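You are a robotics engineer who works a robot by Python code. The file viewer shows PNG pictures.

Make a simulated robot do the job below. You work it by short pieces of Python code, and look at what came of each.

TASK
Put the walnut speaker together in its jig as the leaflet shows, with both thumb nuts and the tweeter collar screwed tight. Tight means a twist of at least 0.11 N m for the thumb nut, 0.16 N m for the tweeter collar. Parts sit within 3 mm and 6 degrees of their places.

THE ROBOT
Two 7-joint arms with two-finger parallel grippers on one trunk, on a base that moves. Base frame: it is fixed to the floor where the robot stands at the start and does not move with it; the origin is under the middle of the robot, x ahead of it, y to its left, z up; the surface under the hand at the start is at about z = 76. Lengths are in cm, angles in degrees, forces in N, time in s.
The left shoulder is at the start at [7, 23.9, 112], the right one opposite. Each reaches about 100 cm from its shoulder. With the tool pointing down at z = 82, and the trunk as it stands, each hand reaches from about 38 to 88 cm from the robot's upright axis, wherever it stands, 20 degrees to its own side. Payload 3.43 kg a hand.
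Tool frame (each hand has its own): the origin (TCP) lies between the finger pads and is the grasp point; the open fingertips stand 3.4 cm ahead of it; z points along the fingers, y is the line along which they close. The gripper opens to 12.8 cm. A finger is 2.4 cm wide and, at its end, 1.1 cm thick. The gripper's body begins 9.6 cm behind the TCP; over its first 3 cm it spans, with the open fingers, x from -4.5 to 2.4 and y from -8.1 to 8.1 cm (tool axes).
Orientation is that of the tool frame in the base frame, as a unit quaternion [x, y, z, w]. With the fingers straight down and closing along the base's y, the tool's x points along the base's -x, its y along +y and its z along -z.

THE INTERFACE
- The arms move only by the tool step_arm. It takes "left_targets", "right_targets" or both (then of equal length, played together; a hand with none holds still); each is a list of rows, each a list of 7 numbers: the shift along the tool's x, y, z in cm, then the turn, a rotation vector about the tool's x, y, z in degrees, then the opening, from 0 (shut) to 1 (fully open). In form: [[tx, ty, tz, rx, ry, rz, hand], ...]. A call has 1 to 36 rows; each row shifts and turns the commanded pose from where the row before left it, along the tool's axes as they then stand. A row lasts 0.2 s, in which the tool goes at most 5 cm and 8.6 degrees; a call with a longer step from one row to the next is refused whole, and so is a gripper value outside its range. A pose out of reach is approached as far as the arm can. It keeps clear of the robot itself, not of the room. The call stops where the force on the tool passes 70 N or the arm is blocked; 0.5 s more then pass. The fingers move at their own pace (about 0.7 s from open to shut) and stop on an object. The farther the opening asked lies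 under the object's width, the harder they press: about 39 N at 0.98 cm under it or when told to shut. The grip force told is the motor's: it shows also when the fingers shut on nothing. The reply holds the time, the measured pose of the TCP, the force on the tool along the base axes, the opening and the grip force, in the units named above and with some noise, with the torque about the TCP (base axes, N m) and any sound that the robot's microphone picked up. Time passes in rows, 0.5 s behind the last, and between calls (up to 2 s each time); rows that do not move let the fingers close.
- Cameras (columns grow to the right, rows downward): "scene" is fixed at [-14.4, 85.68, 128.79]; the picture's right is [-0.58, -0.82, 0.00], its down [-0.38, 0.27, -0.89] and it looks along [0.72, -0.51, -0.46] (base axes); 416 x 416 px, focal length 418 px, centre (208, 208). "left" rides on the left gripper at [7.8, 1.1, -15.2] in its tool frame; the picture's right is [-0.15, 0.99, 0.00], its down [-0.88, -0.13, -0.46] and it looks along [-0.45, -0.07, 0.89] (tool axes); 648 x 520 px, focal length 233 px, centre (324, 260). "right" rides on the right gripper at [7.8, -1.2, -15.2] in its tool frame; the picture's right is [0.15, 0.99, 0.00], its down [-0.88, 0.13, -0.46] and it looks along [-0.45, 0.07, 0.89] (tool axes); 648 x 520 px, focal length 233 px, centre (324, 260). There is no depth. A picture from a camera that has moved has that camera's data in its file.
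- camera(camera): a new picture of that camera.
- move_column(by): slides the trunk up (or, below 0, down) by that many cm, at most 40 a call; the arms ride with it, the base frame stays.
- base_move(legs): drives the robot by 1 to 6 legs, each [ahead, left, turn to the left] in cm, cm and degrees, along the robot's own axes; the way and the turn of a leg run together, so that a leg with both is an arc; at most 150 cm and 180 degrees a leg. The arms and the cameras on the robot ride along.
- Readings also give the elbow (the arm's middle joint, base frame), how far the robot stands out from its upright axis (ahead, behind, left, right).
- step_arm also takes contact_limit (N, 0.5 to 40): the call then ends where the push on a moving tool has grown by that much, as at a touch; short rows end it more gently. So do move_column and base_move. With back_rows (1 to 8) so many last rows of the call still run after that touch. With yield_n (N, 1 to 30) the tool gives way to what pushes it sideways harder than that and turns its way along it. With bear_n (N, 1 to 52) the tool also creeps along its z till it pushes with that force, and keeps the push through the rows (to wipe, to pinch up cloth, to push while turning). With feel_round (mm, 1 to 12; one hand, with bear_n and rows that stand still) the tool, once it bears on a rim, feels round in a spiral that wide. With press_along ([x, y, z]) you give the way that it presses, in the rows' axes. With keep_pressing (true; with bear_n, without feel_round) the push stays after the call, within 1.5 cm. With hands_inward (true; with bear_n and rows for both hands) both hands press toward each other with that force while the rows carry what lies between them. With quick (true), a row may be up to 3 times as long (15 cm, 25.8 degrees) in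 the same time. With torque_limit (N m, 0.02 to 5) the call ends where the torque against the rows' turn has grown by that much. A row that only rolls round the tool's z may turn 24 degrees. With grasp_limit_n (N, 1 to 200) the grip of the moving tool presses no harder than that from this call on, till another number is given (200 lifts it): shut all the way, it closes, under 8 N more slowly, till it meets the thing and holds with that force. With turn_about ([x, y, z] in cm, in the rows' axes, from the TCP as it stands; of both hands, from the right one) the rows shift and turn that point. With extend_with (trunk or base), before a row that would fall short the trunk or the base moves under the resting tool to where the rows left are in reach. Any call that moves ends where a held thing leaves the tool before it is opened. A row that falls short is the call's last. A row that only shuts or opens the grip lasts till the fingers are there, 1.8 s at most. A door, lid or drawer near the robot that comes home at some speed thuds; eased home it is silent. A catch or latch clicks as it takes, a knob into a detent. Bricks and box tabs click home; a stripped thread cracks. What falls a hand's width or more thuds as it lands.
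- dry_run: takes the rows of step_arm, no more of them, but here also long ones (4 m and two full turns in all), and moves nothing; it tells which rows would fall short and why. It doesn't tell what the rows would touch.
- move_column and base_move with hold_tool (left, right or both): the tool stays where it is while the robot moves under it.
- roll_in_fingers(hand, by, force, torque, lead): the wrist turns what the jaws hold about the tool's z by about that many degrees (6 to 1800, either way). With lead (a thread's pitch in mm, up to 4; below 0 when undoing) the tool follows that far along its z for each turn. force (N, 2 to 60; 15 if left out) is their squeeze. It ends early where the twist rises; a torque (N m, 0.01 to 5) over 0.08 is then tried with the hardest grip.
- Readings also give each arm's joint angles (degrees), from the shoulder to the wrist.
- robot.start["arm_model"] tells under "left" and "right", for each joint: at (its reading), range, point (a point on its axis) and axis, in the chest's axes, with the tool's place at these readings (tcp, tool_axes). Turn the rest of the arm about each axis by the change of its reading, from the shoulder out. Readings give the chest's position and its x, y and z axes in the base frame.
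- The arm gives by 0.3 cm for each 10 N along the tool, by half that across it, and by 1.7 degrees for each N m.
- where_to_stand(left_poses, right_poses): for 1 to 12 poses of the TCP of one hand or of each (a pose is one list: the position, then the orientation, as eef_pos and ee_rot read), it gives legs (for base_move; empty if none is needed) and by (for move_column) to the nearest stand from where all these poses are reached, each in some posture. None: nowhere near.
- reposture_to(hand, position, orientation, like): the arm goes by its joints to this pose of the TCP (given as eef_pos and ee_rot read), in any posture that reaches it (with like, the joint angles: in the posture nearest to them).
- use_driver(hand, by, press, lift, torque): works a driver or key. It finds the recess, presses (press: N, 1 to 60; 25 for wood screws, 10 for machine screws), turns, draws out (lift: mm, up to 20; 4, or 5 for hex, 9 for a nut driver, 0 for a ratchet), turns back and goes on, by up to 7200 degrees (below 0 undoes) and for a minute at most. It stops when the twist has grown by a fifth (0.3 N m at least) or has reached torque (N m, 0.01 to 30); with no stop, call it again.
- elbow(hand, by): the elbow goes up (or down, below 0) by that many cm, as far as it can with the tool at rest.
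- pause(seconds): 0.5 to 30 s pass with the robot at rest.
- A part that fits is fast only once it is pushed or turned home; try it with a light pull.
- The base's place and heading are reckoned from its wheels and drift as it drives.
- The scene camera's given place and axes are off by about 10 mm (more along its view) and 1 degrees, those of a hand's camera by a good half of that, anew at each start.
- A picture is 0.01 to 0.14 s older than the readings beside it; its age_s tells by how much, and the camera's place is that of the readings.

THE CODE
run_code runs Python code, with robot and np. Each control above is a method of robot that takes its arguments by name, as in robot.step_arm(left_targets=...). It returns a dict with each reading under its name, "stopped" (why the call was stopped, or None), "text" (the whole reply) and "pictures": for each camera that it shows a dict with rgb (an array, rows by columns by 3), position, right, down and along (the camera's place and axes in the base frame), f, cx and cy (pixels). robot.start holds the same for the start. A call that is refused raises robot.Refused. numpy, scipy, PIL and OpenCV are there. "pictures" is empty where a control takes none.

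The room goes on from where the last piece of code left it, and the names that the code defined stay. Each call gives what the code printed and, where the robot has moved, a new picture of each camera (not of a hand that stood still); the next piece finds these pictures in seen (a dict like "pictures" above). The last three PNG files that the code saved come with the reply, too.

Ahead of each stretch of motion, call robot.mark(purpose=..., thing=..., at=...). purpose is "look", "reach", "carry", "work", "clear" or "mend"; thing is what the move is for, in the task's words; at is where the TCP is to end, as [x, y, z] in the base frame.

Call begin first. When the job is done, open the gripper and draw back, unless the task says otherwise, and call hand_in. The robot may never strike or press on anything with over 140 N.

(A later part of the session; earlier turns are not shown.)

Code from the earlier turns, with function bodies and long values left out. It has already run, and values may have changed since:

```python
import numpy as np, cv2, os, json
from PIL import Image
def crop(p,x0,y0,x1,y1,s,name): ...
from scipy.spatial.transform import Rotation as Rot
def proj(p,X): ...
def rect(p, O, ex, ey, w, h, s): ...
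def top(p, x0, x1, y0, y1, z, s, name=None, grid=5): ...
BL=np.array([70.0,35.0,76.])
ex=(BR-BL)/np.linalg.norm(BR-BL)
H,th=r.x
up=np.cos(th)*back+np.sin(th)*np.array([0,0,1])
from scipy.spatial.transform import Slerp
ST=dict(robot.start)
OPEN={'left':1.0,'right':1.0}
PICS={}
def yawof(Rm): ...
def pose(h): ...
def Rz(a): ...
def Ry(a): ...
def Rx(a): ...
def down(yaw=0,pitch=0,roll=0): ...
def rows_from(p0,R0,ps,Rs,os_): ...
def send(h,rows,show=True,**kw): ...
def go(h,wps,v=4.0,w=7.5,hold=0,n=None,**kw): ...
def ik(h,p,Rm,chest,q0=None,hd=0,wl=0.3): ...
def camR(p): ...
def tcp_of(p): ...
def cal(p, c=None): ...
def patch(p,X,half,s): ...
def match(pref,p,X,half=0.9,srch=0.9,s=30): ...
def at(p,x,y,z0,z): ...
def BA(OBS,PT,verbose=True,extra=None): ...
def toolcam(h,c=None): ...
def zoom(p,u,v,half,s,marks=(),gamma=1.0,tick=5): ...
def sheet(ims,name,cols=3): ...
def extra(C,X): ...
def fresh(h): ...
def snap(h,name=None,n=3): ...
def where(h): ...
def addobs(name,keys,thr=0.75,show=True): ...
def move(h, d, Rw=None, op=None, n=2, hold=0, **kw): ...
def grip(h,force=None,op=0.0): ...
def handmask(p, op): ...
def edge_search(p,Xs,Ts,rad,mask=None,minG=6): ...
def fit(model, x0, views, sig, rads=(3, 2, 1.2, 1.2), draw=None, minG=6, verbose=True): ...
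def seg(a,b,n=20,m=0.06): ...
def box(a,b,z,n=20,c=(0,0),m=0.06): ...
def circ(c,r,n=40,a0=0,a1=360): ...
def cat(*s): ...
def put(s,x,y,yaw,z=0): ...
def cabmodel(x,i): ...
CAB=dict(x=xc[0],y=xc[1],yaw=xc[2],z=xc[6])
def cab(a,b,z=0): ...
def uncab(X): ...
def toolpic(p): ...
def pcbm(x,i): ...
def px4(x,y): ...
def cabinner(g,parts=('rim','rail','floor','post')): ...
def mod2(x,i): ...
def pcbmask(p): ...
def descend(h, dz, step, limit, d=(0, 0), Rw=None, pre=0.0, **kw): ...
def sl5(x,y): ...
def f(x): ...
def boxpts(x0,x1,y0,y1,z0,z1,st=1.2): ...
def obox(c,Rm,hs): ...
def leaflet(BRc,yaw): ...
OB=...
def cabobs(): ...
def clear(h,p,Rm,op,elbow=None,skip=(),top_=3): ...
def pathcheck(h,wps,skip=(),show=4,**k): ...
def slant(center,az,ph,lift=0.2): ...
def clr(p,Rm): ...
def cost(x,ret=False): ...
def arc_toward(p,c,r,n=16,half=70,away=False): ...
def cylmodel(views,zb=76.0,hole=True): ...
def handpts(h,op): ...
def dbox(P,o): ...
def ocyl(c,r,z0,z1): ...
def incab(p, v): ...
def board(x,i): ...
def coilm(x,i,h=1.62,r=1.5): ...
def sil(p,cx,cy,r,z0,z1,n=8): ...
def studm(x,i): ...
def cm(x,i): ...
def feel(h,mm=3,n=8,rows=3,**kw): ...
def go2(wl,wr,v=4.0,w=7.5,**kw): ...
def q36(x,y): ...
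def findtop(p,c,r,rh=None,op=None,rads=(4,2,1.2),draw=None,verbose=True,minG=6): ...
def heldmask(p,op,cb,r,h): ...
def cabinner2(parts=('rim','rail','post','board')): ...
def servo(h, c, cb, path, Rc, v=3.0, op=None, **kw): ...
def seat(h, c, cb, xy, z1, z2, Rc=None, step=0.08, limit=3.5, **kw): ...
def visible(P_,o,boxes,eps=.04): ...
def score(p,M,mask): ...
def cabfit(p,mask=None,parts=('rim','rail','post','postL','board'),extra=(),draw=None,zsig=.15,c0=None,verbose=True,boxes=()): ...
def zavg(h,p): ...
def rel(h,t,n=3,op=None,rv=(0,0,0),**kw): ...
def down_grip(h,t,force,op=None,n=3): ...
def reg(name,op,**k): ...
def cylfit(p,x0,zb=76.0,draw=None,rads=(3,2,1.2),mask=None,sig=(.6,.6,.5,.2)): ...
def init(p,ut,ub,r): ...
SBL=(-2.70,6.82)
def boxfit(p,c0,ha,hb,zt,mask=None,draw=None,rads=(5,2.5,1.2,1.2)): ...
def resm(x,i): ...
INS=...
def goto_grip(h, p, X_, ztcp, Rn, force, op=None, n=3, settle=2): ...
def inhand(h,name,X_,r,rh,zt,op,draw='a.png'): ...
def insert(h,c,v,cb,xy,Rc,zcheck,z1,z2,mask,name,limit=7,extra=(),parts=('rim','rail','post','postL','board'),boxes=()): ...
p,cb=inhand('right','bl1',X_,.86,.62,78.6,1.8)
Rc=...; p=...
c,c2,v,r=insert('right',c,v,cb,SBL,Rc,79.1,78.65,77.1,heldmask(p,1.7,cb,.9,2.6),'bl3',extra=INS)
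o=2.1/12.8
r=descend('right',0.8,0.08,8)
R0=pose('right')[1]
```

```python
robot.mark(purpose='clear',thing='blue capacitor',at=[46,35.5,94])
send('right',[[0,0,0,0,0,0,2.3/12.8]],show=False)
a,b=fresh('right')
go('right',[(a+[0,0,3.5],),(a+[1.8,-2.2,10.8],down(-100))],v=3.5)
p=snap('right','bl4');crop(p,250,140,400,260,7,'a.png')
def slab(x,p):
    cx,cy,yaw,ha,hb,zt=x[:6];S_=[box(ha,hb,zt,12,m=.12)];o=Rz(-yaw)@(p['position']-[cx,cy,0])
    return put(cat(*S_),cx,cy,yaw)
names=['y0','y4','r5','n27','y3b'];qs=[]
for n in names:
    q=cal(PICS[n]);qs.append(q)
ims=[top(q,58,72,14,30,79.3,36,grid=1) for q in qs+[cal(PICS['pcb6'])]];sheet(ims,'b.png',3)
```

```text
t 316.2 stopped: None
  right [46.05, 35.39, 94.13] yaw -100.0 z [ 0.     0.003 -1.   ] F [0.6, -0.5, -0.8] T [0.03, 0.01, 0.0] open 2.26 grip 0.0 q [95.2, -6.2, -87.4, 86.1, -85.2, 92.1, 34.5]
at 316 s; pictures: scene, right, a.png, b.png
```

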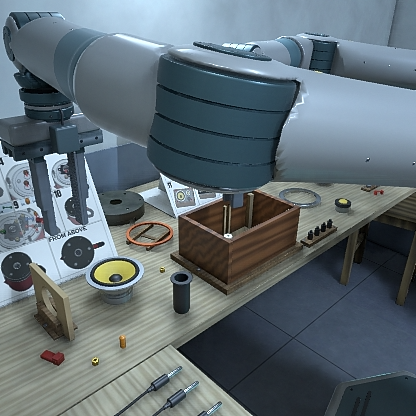

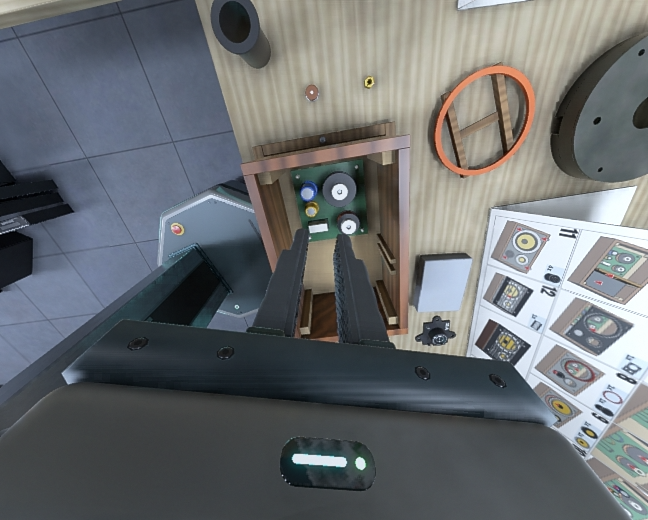

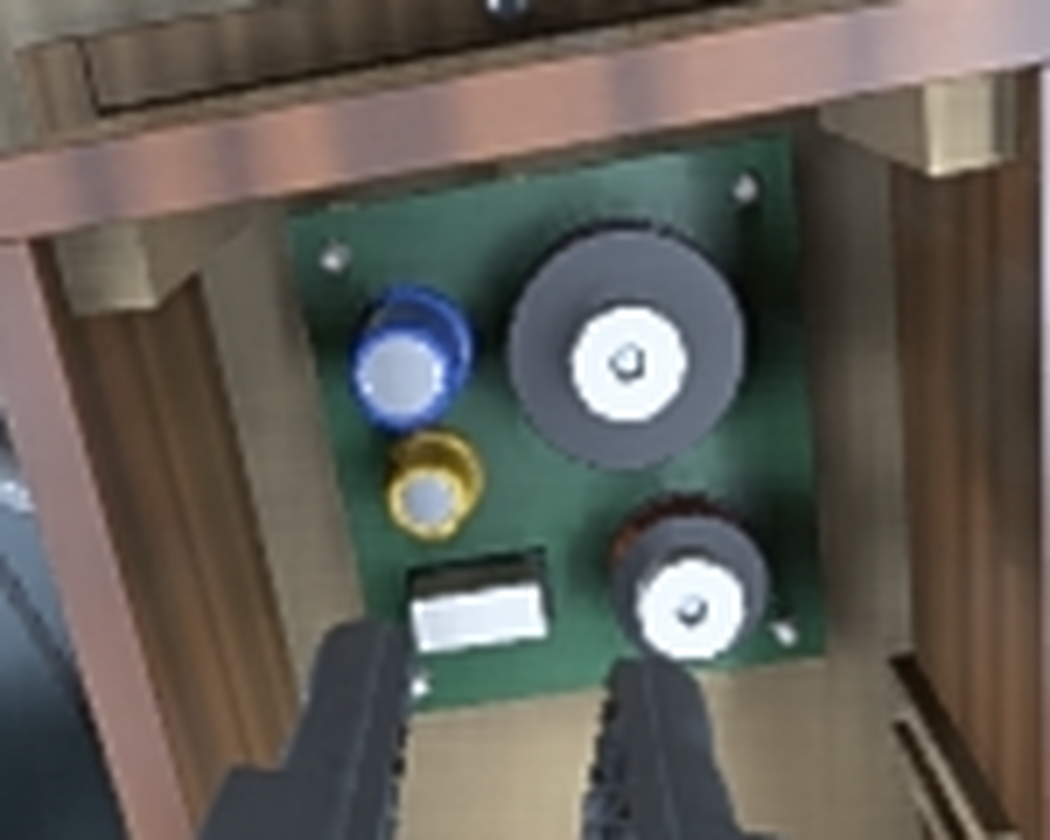

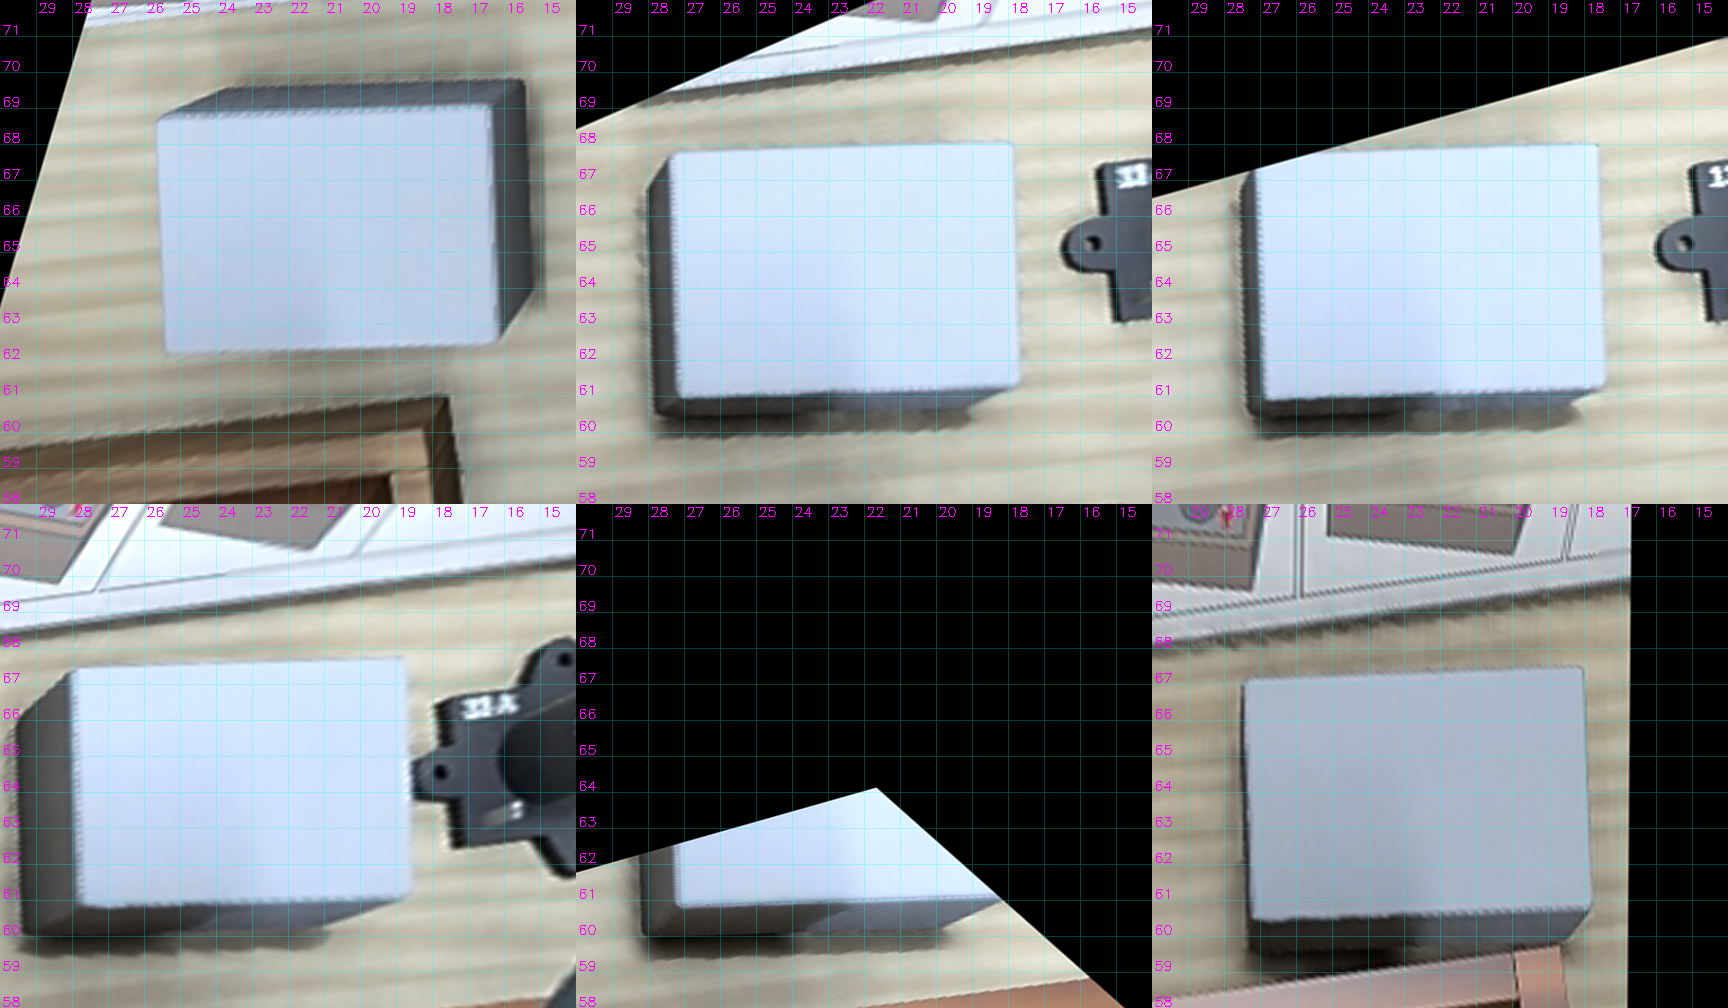

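```python
qs=[cal(PICS[n]) for n in('y0','y4','bl4','n27')];V=[(q,None) for q in qs]
def fm(x,i):
    o=x[6+2*i:8+2*i];return put(box(x[3],x[4],x[5],12,m=.12),x[0]+o[0],x[1]+o[1],x[2])
xf=fit(fm,[65,22.2,2,3.45,4.8,78.4]+[0]*8,V,[.5,.5,2,.3,.3,.6]+[.12]*8,rads=(6,4,2,1.2),draw='a.png',minG=10)
lf=cal(PICS['leaf1'])
im=rect(lf,BL+(H-12)*up+0.5*ex,ex,-up,9,9.5,90);im2=rect(cal(PICS['pcb9']),BL+(H-12)*up+0.5*ex,ex,-up,9,9.5,90)
sheet([im,im2],'b.png',2)
```

```text
fit [64.963, 21.915, 1.745, 3.546, 4.952, 78.086, -0.044, -0.076, 0.022, 0.001, -0.012, 0.024, 0.029, 0.018] n 192 med|e| 0.10
at 316 s; pictures: a.png, b.png
```

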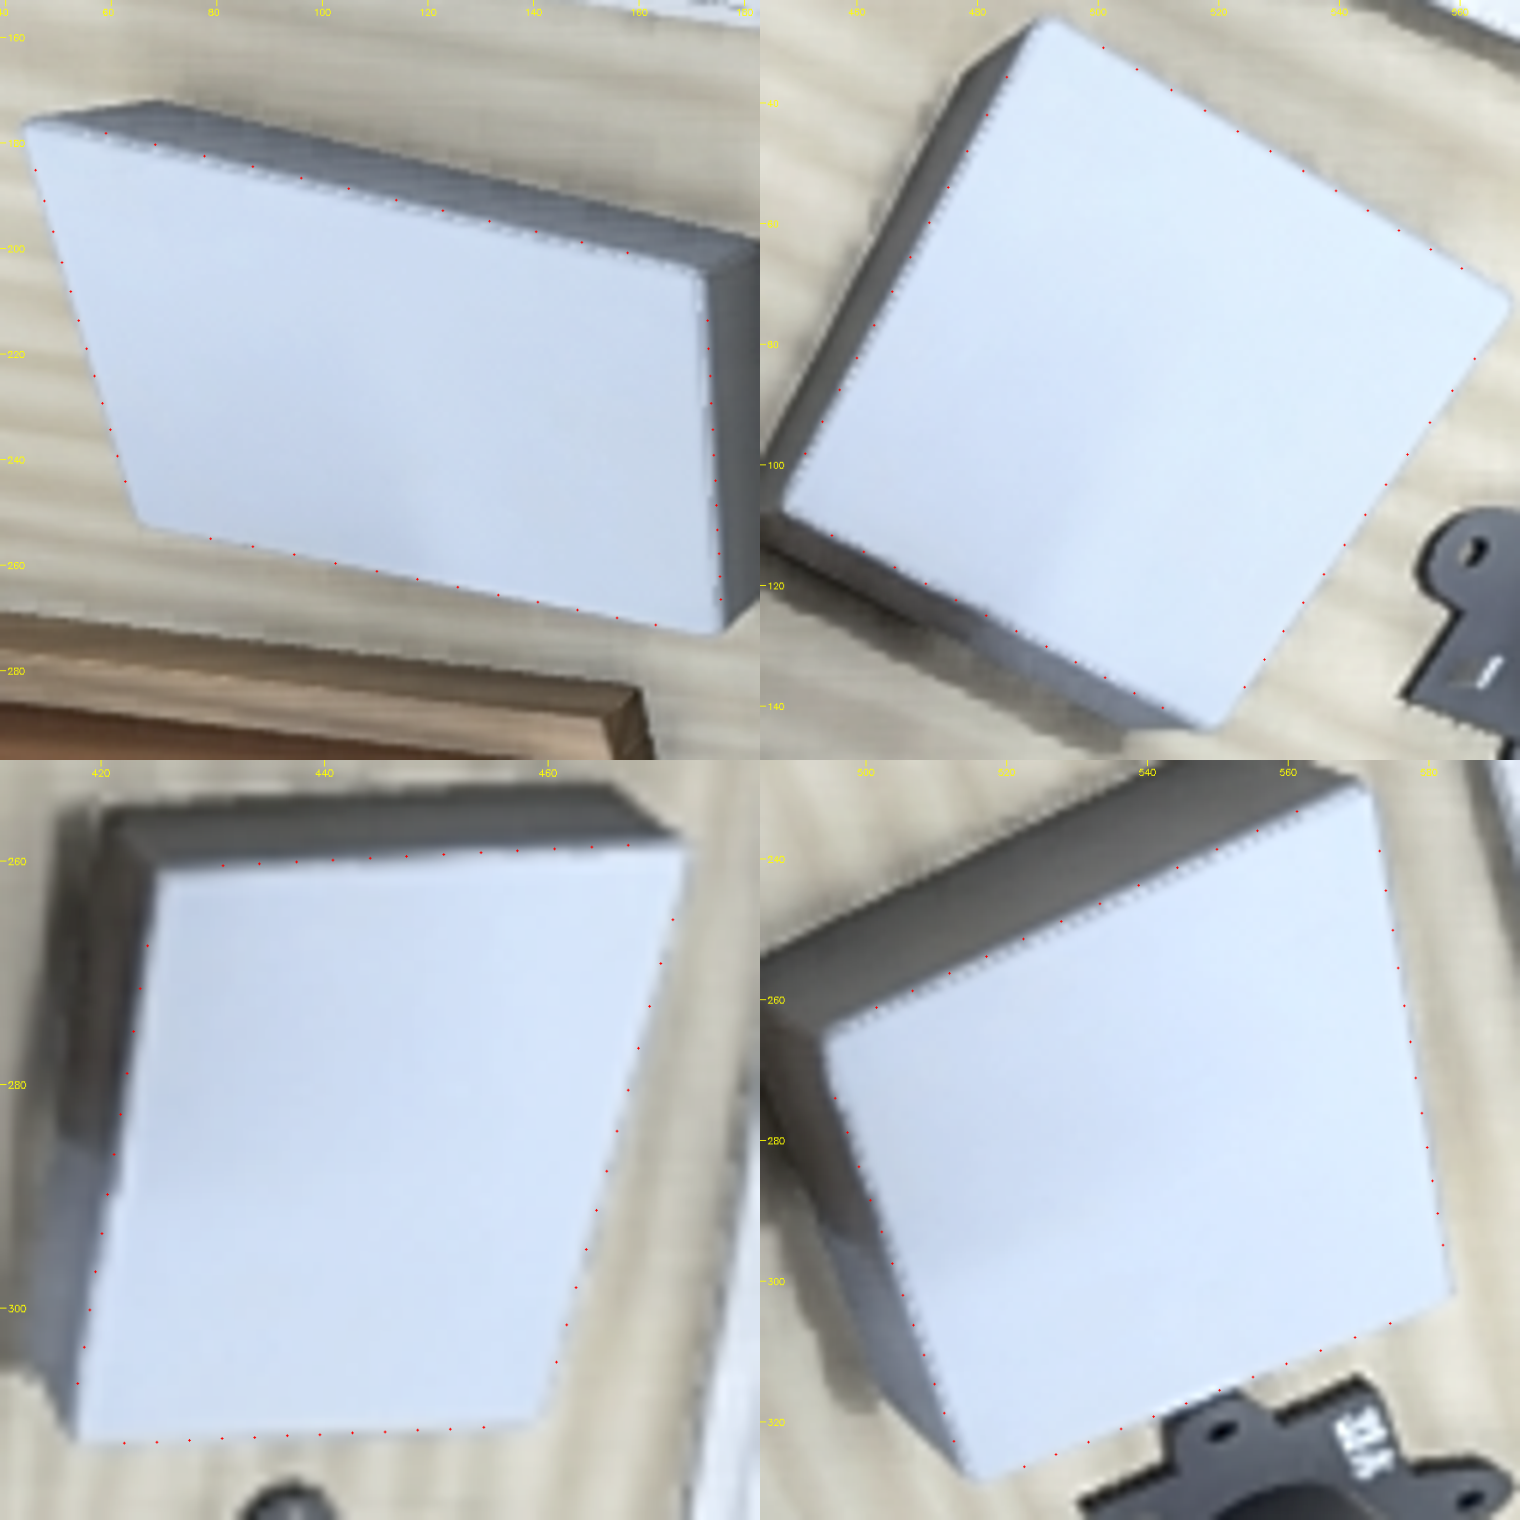

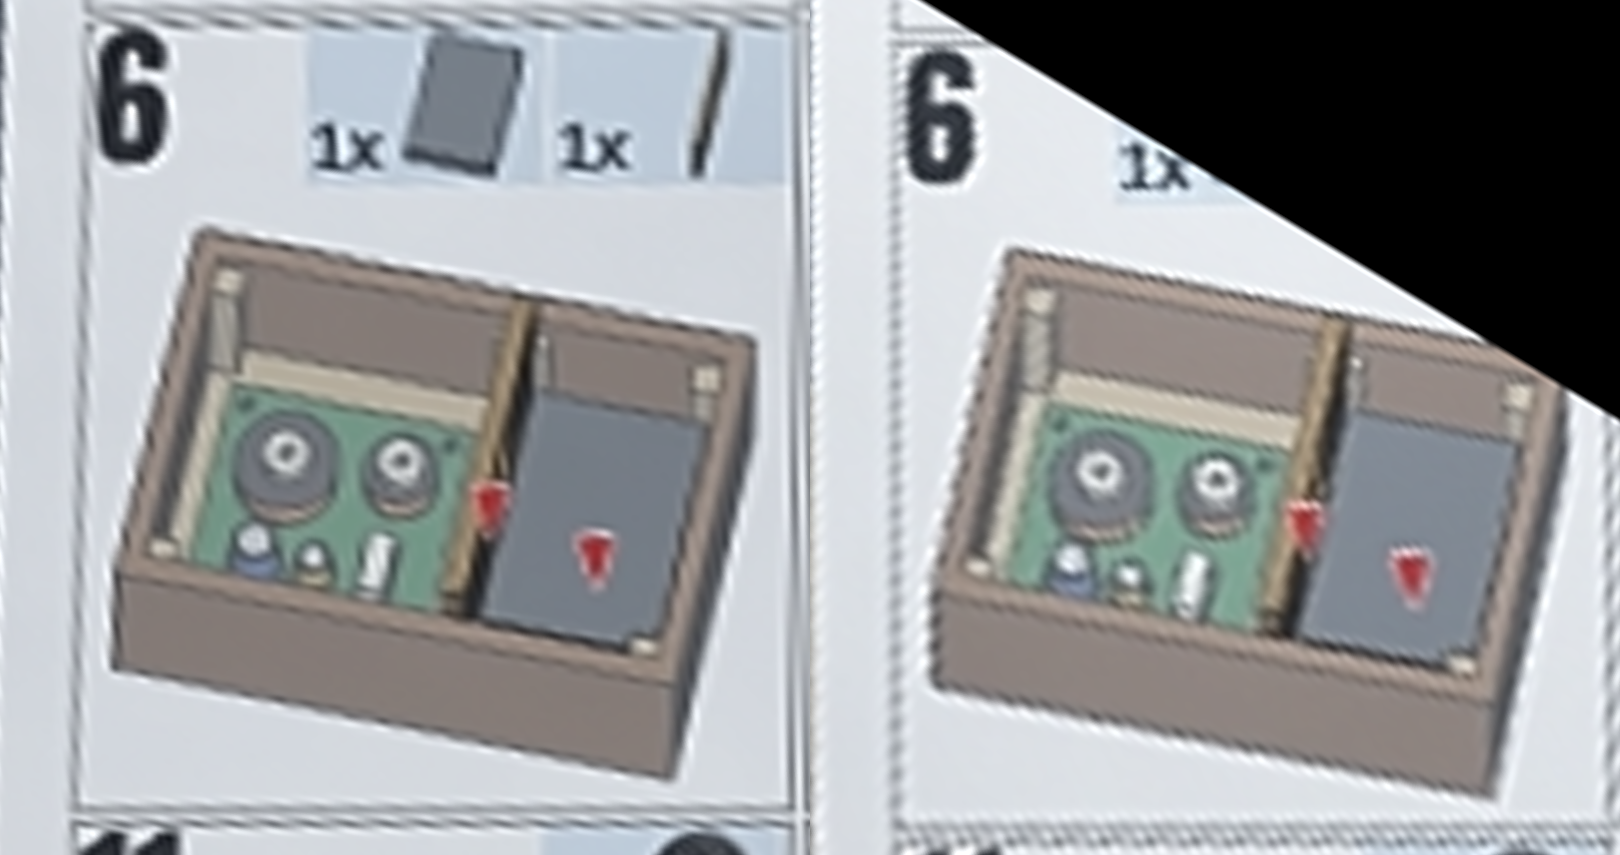

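```python
OB.pop('foam',None);f0=np.array([64.96,21.92]);Rn=down(1.75-90)
robot.mark(purpose='reach',thing='foam block',at=[64.96,21.92,80.5])
wv=[((57,27,94),down(-92),7.5),((64.6,22.1,89),Rn,8.4),((*f0,83),Rn,8.4)]
pathcheck('right',wv+[((*f0,80.5),)],show=3)
go('right',wv)
p=snap('right','f0');dzp=p['tcp'][2]-zavg('right',p)
x=boxfit(p,[*f0,1.75],3.55,4.96,78.05+dzp,handmask(p,8.3),'a.png');print((np.r_[x[:2],78]-p['tcp'])@p['R'])
```

```text
10 rows; ik 0 [  90.   15. -102.   85.  -89.   78.    0.] every row is in reach
    ((1.2, 'body', 'sstrut'), 8, [65.0, 22.0, 82.0])
    ((1.2, 'body', 'sstrut'), 9, [65.0, 22.0, 80.0])
    ((1.7, 'fing', 'cF'), 5, [63.0, 23.0, 91.0])
t 318.9 stopped: None
  right [65.07, 21.98, 83.04] yaw -88.4 z [-0.003 -0.003 -1.   ] F [0.3, -0.1, 0.7] T [0.01, -0.02, 0.0] open 8.39 grip 0.1 q [85.8, 15.5, -92.1, 85.5, -93.9, 86.3, 0.7]
fit [64.958, 21.819, 1.911] n 32 med|e| 0.15
[ 0.01904252 -0.1063366   5.02163696]
at 319 s; pictures: scene, right, a.png
```

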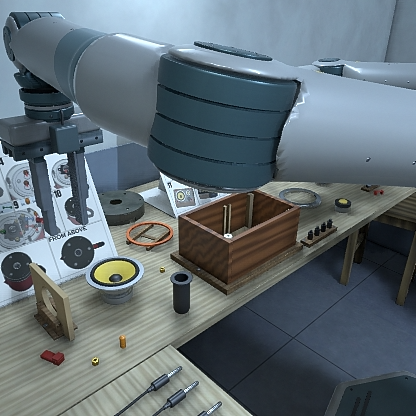

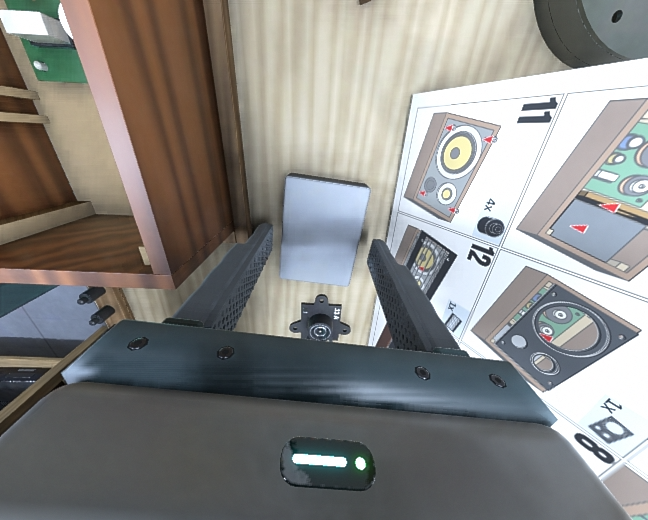

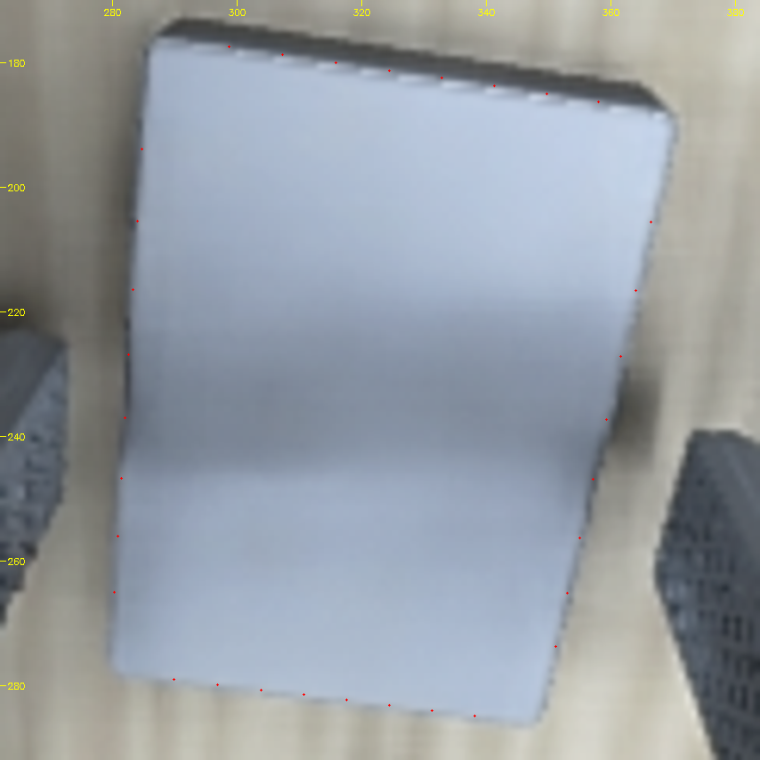

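```python
OB.pop('sstrut',None)
goto_grip('right',p,x[:2],80.52,down(x[2]-90),14,op=8.0)
p=snap('right','f1');dzp=p['tcp'][2]-zavg('right',p)
x=boxfit(p,x,3.55,4.96,78.05+dzp,handmask(p,7.2),None);cb=(np.r_[x[:2],76+dzp]-p['tcp'])@p['R'];print(cb,x[2]-90-yawof(p['R']))
if 6.5<ST['right_opening']<7.4:
    cb[1]=0;Rc=down(180);Rp=Rz(CAB['yaw'])@Rc;tg=cab(0,-4.85,76.85)-Rp@cb
    robot.mark(purpose='carry',thing='foam block',at=tg.tolist())
    a,b=fresh('right')
    wv=[(a+[0,0,7],),((64,22.2,93.2),down(-100)),((55,25,95),down(-150)),(tg+[0,0,12],Rp)]
    pathcheck('right',wv,show=2)
    go('right',wv)
    def boxmask(p,op,cb,ha,hb,h):
        m=handmask(p,op);tc=toolcam(p['hand']);P_=np.array([[cb[0]+s*(ha+.15),cb[1]+t*(hb+.15),z] for s in(1,-1) for t in(1,-1) for z in(cb[2],cb[2]-h)])
        cv2.fillConvexPoly(m.view(np.uint8),cv2.convexHull(proj(tc,P_).round().astype(np.int32)),1);return m
    fmask=boxmask(p,7.1,cb,5,3.6,2)
    p=snap('right','f2');v=cabfit(p,fmask,extra=INS,draw='a.png');c=incab(p,v);print('bottom in cab',c['tcp']+c['R']@cb,c['R'][:,2],yawof(c['R']))
```

```text
t 321.2 stopped: None
  right [64.87, 21.99, 80.49] yaw -87.9 z [ 0.001 -0.004 -1.   ] F [-0.5, 0.8, 0.1] T [0.02, 0.02, 0.02] open 7.13 grip 11.2 q [84.0, 15.1, -93.2, 85.2, -95.7, 84.8, 0.5]
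fit [64.753, 22.034, 1.859] n 23 med|e| 0.20
[ 0.05015509 -0.04177128  4.46225503] -0.03876501142764255
15 rows; ik 0 [ 106.    5. -102.  101.  -75.   78.  107.] every row is in reach
    ((4.6, 'body', 'cF'), 0, [65.0, 22.0, 82.0])
    ((4.6, 'fing', 'cF'), 11, [53.0, 25.0, 95.0])
t 324.7 stopped: None
  right [48.31, 26.27, 93.23] yaw -172.1 z [ 0.    -0.006 -1.   ] F [0.2, 0.4, 0.4] T [0.0, 0.01, 0.0] open 7.13 grip 12.0 q [96.6, 5.9, -89.7, 101.6, -83.6, 89.8, 109.9]
fit [47.796, 31.096, 7.553, 0.058] n 347 med|e| 0.23
bottom in cab [-5.20392232e-02 -4.92898244e+00  8.87512009e+01] [ 0.00383015 -0.00387675 -0.99998515] -179.70380018244742
at 325 s; pictures: scene, right, a.png
```

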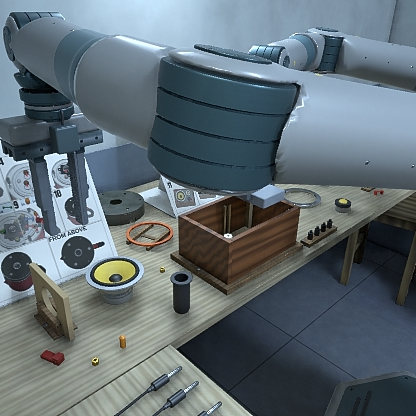

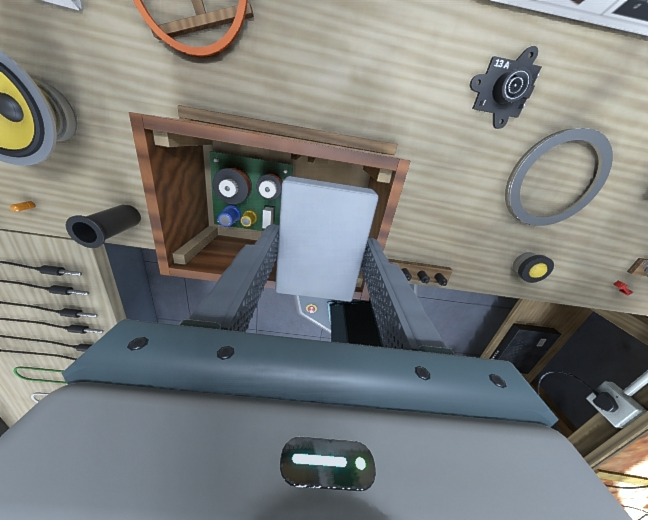

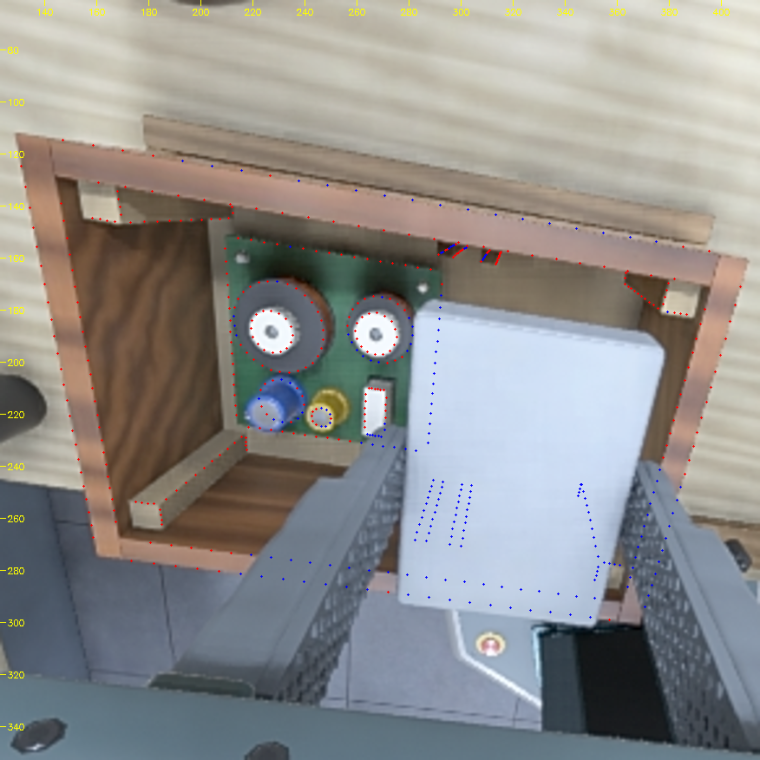

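```python
servo('right',c,cb,[(0,-4.8,87.5),(0,-4.8,79.0)],Rc,v=2.5)
p=snap('right','f3');v=cabfit(p,fmask,extra=INS,c0=v);c=incab(p,v);print('bottom in cab',c['tcp']+c['R']@cb,c['R'][:,2],yawof(c['R']))
r=seat('right',c,cb,(0,-4.88),77.35,76.4,step=.1,limit=3,Rc=Rc)
p=snap('right','f4');v=cabfit(p,fmask,extra=INS,c0=v);c=incab(p,v);print('bottom in cab',c['tcp']+c['R']@cb,c['R'][:,2],yawof(c['R']))
```

```text
t 326.4 stopped: None
  right [48.43, 26.4, 83.5] yaw -172.7 z [-0.     0.004 -1.   ] F [-0.6, 0.0, -0.4] T [0.02, -0.02, 0.01] open 7.13 grip 12.2 q [88.8, 5.8, -95.8, 101.8, -92.8, 84.1, 111.0]
fit [47.689, 31.168, 7.451, -0.049] n 311 med|e| 0.27
bottom in cab [-3.01559962e-03 -4.83122090e+00  7.89828076e+01] [ 5.27962051e-04  5.16261861e-03 -9.99986534e-01] 179.816456671517
t 329.3 stopped: stopped in row 12 (right hand): the force on the tool changed by as much as was asked; the commanded pose now lies on the row's line, as far along as the tool got
  right [48.42, 26.47, 81.49] yaw -172.8 z [-0.002 -0.    -1.   ] F [0.0, -0.3, -0.6] T [-0.01, -0.05, -0.03] open 7.13 grip 11.6 q [87.2, 5.6, -97.1, 101.0, -94.4, 83.2, 110.6]
fit [47.549, 31.072, 7.514, 0.075] n 261 med|e| 0.26
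bottom in cab [ 0.08515355 -4.87264018 76.97033234] [-0.00169762  0.00143414 -0.99999753] 179.80328438344688
at 329 s; pictures: scene, right
```

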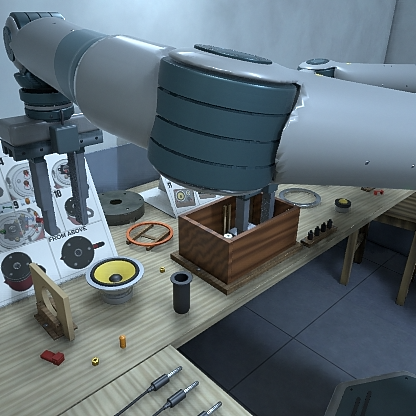

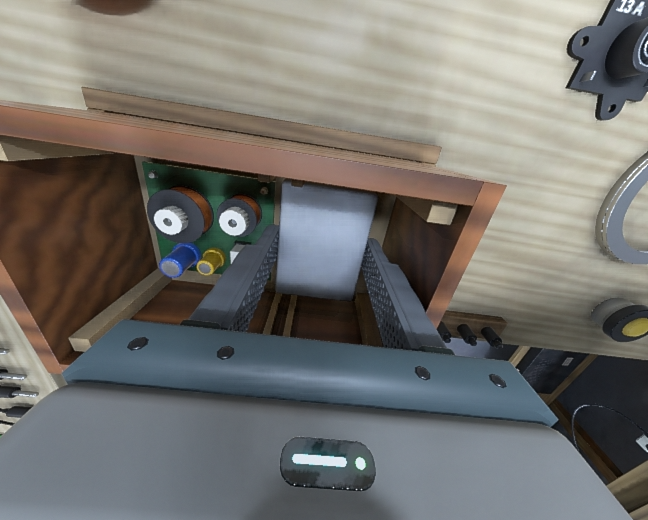

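```python
robot.mark(purpose='work',thing='foam block',at=cab(0,-5.1,82).tolist())
R1=Rx(-11)@Rc;o1=7.6/12.8;o2=5.6/12.8;tip=lambda op:np.array([0,-op/2,3.4])
piv0=c['tcp']+c['R']@tip(7.6);piv1=np.array([0.0,piv0[1],78.3]);print(piv0)
ps=[];Rs=[];os_=[]
ps.append(c['tcp']);Rs.append(c['R']);os_.append(o1)
sl_=Slerp([0,1],Rot.from_matrix([c['R'],R1]))
for a in(.2,.5,.8,1): Rm=sl_(a).as_matrix();ps.append(piv0+(piv1-piv0)*min(1,a*2)-Rm@tip(7.6));Rs.append(Rm);os_.append(o1)
rows=rows_from(c['tcp'],c['R'],ps,Rs,os_);rows[0][:6]=[0]*6
send('right',rows)
p=snap('right','f5');v=cabfit(p,boxmask(p,7.6,cb,5,4,2),extra=INS,c0=v);c=incab(p,v)
print('left tip',c['tcp']+c['R']@tip(7.6),'right tip',c['tcp']+c['R']@tip(-7.6))
x=boxfit(c,[0,-4.87,90],3.55,4.96,78.95,handmask(p,7.5),'a.png')
```

```text
[ 4.98487654e-02 -1.07401780e+00  7.80380977e+01]
t 331.0 stopped: None
  right [48.19, 27.13, 82.33] yaw -172.3 z [ 0.027 -0.19  -0.981] F [-0.2, 0.2, 0.2] T [0.0, 0.01, -0.03] open 7.64 grip 0.0 q [89.3, -1.5, -98.7, 92.0, -87.9, 91.8, 107.9]
fit [47.67, 31.211, 7.408, 0.158] n 261 med|e| 0.24
left tip [-0.08101367 -1.08483993 78.27714367] right tip [-6.96204000e-02 -8.54485369e+00  7.97290613e+01]
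fit [-0.027, -4.88, 89.732] n 32 med|e| 0.25
at 331 s; pictures: scene, right, a.png
```

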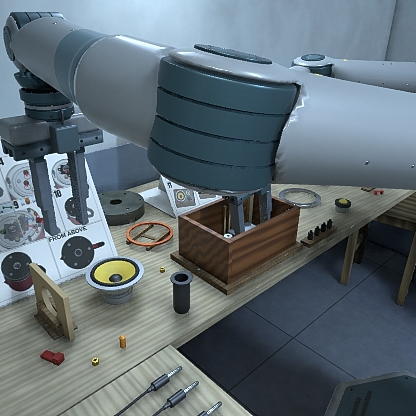

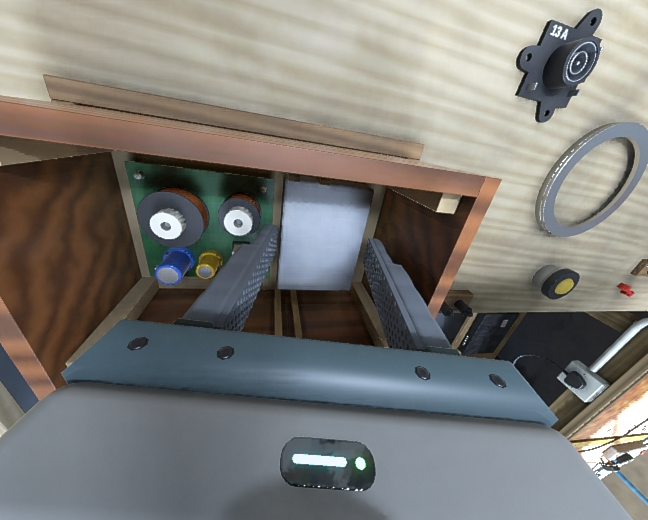

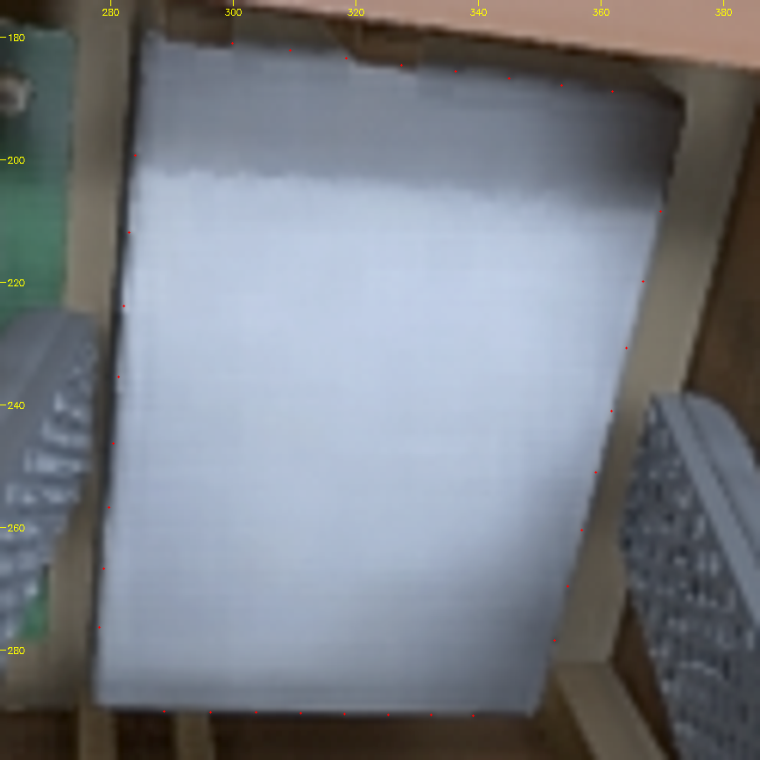

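```python
Rm=c['R'];endtip=np.array([-0.04,-6.6+3.58,78.3]);d=Rm.T@(endtip-(c['tcp']+Rm@tip(5.6)));print(d)
rows=[[0,0,0,0,0,0,o/12.8] for o in(7.2,6.7,6.1,5.6)]+[[*map(float,d/5),0,0,0,5.6/12.8]]*5
r=send('right',rows,contact_limit=5)
p=snap('right','f6');v=cabfit(p,boxmask(p,5.6,cb,5,4,2),extra=INS,c0=v);c=incab(p,v)
print('left tip',c['tcp']+c['R']@tip(5.6))
x=boxfit(c,[0,-6.6,90],3.55,4.96,78.95,handmask(p,5.5),'a.png')
```

```text
[0.03767714 0.90394389 0.34731417]
t 334.4 stopped: None
  right [48.29, 26.15, 82.14] yaw -172.4 z [ 0.027 -0.194 -0.981] F [0.9, -0.8, 0.1] T [0.0, -0.02, 0.02] open 5.85 grip 0.1 q [89.2, -0.4, -99.0, 93.5, -88.0, 91.8, 108.3]
fit [47.677, 31.048, 7.485, 0.149] n 258 med|e| 0.30
left tip [-3.17231258e-02 -2.99351811e+00  7.82560698e+01]
fit [0.079, -6.57, 90.205] n 21 med|e| 0.24
at 334 s; pictures: scene, right, a.png
```

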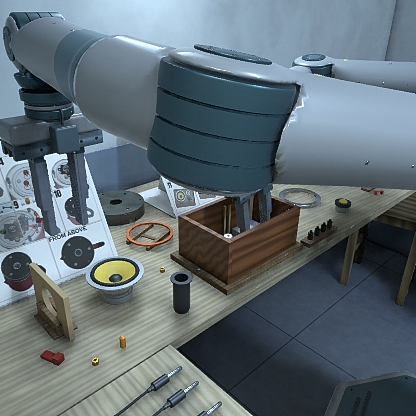

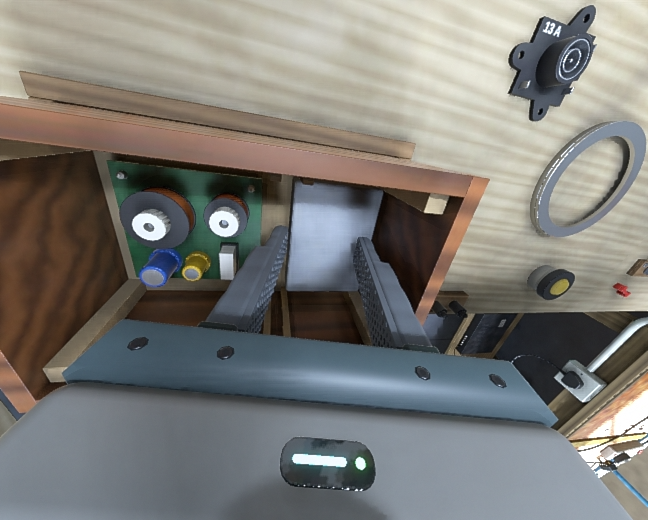

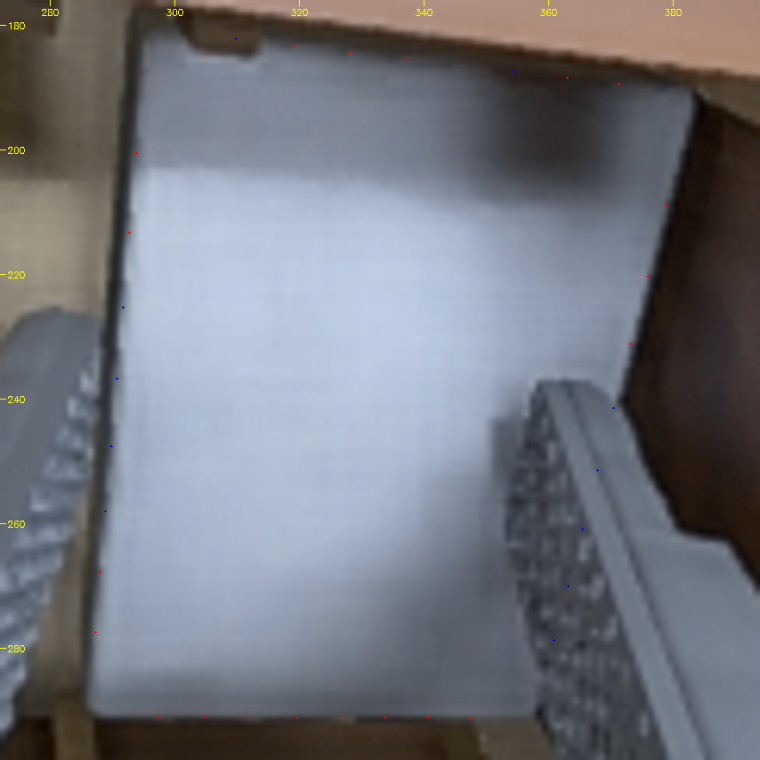

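```python
S=snap('scene','s60',n=4);crop(S,0,0,416,416,2.4,'a.png')
pL=snap('left','br2',n=4);crop(pL,0,0,648,520,1.8,'b.png')
pR=snap('right','f7',n=2);crop(pR,0,0,648,520,1.6,'c.png')
print(pL['tcp'],pR['tcp'],yawof(pL['R']),OPEN)
```

```text
[45.98536479 69.05966962 98.9969626 ] [48.31101715 26.01088489 82.285658  ] -172.65118753237152 {'left': 0.3125, 'right': 0.43749999999999994}
at 334 s; pictures: a.png, b.png, c.png
```

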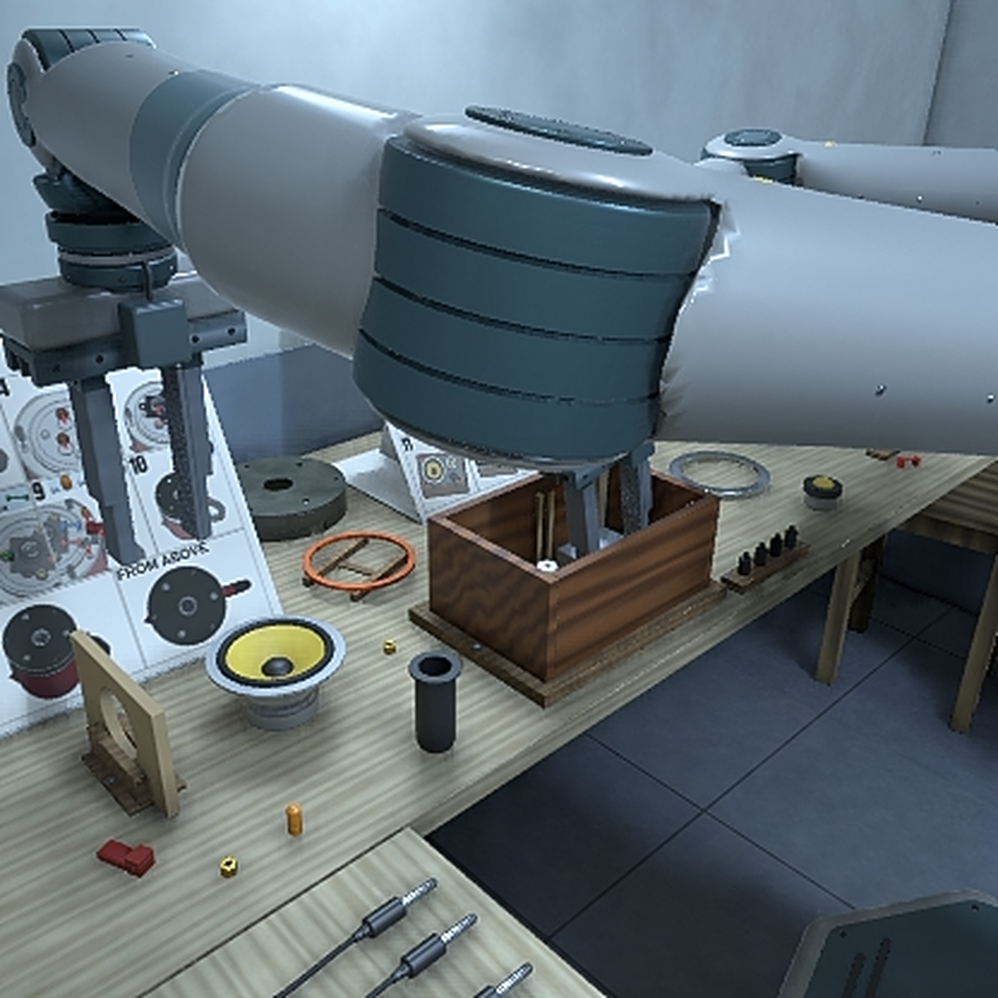

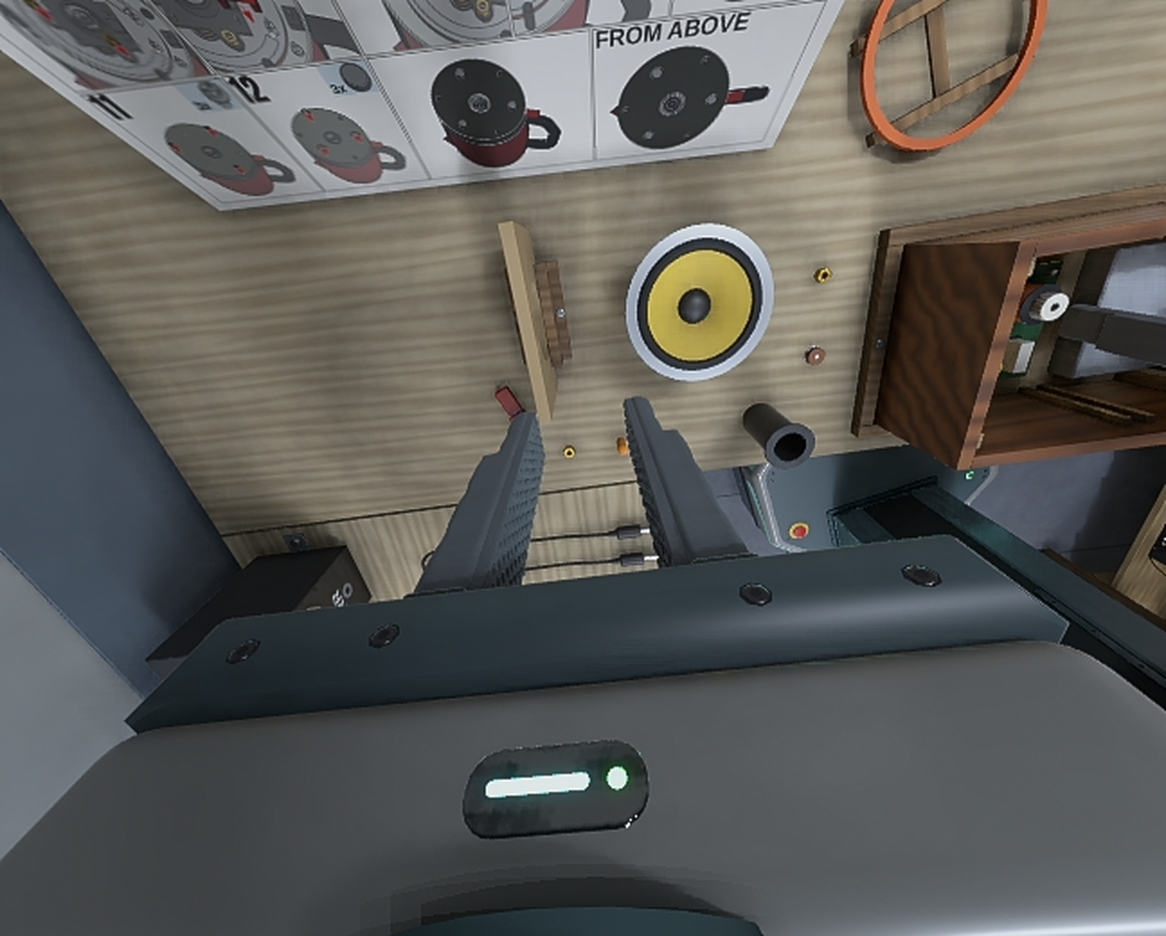

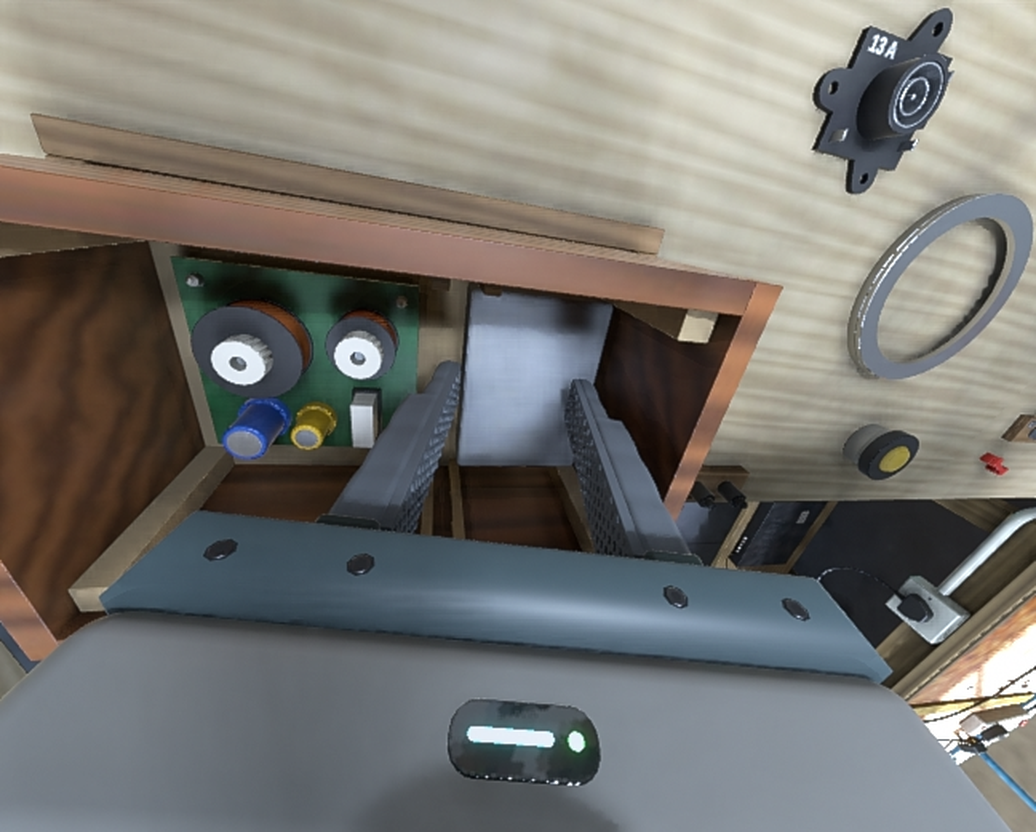

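```python
p=cal(PICS['leaf1']) if 'hand' in PICS['leaf1'] else PICS['leaf1']
c,Rl,hs=OB['sleaf']
O=c+Rl[:,0]*hs[0]+Rl[:,1]*hs[1]
im=rect(p,O,-Rl[:,1],-Rl[:,0],2*hs[1],2*hs[0],32);Image.fromarray(im).save('a.png')
Image.fromarray(zoom(pL,295,180,70,7,tick=10)).save('b.png')
Image.fromarray(zoom(S,52,300,48,10,tick=10)).save('c.png')
```

```text
at 334 s; pictures: a.png, b.png, c.png
```

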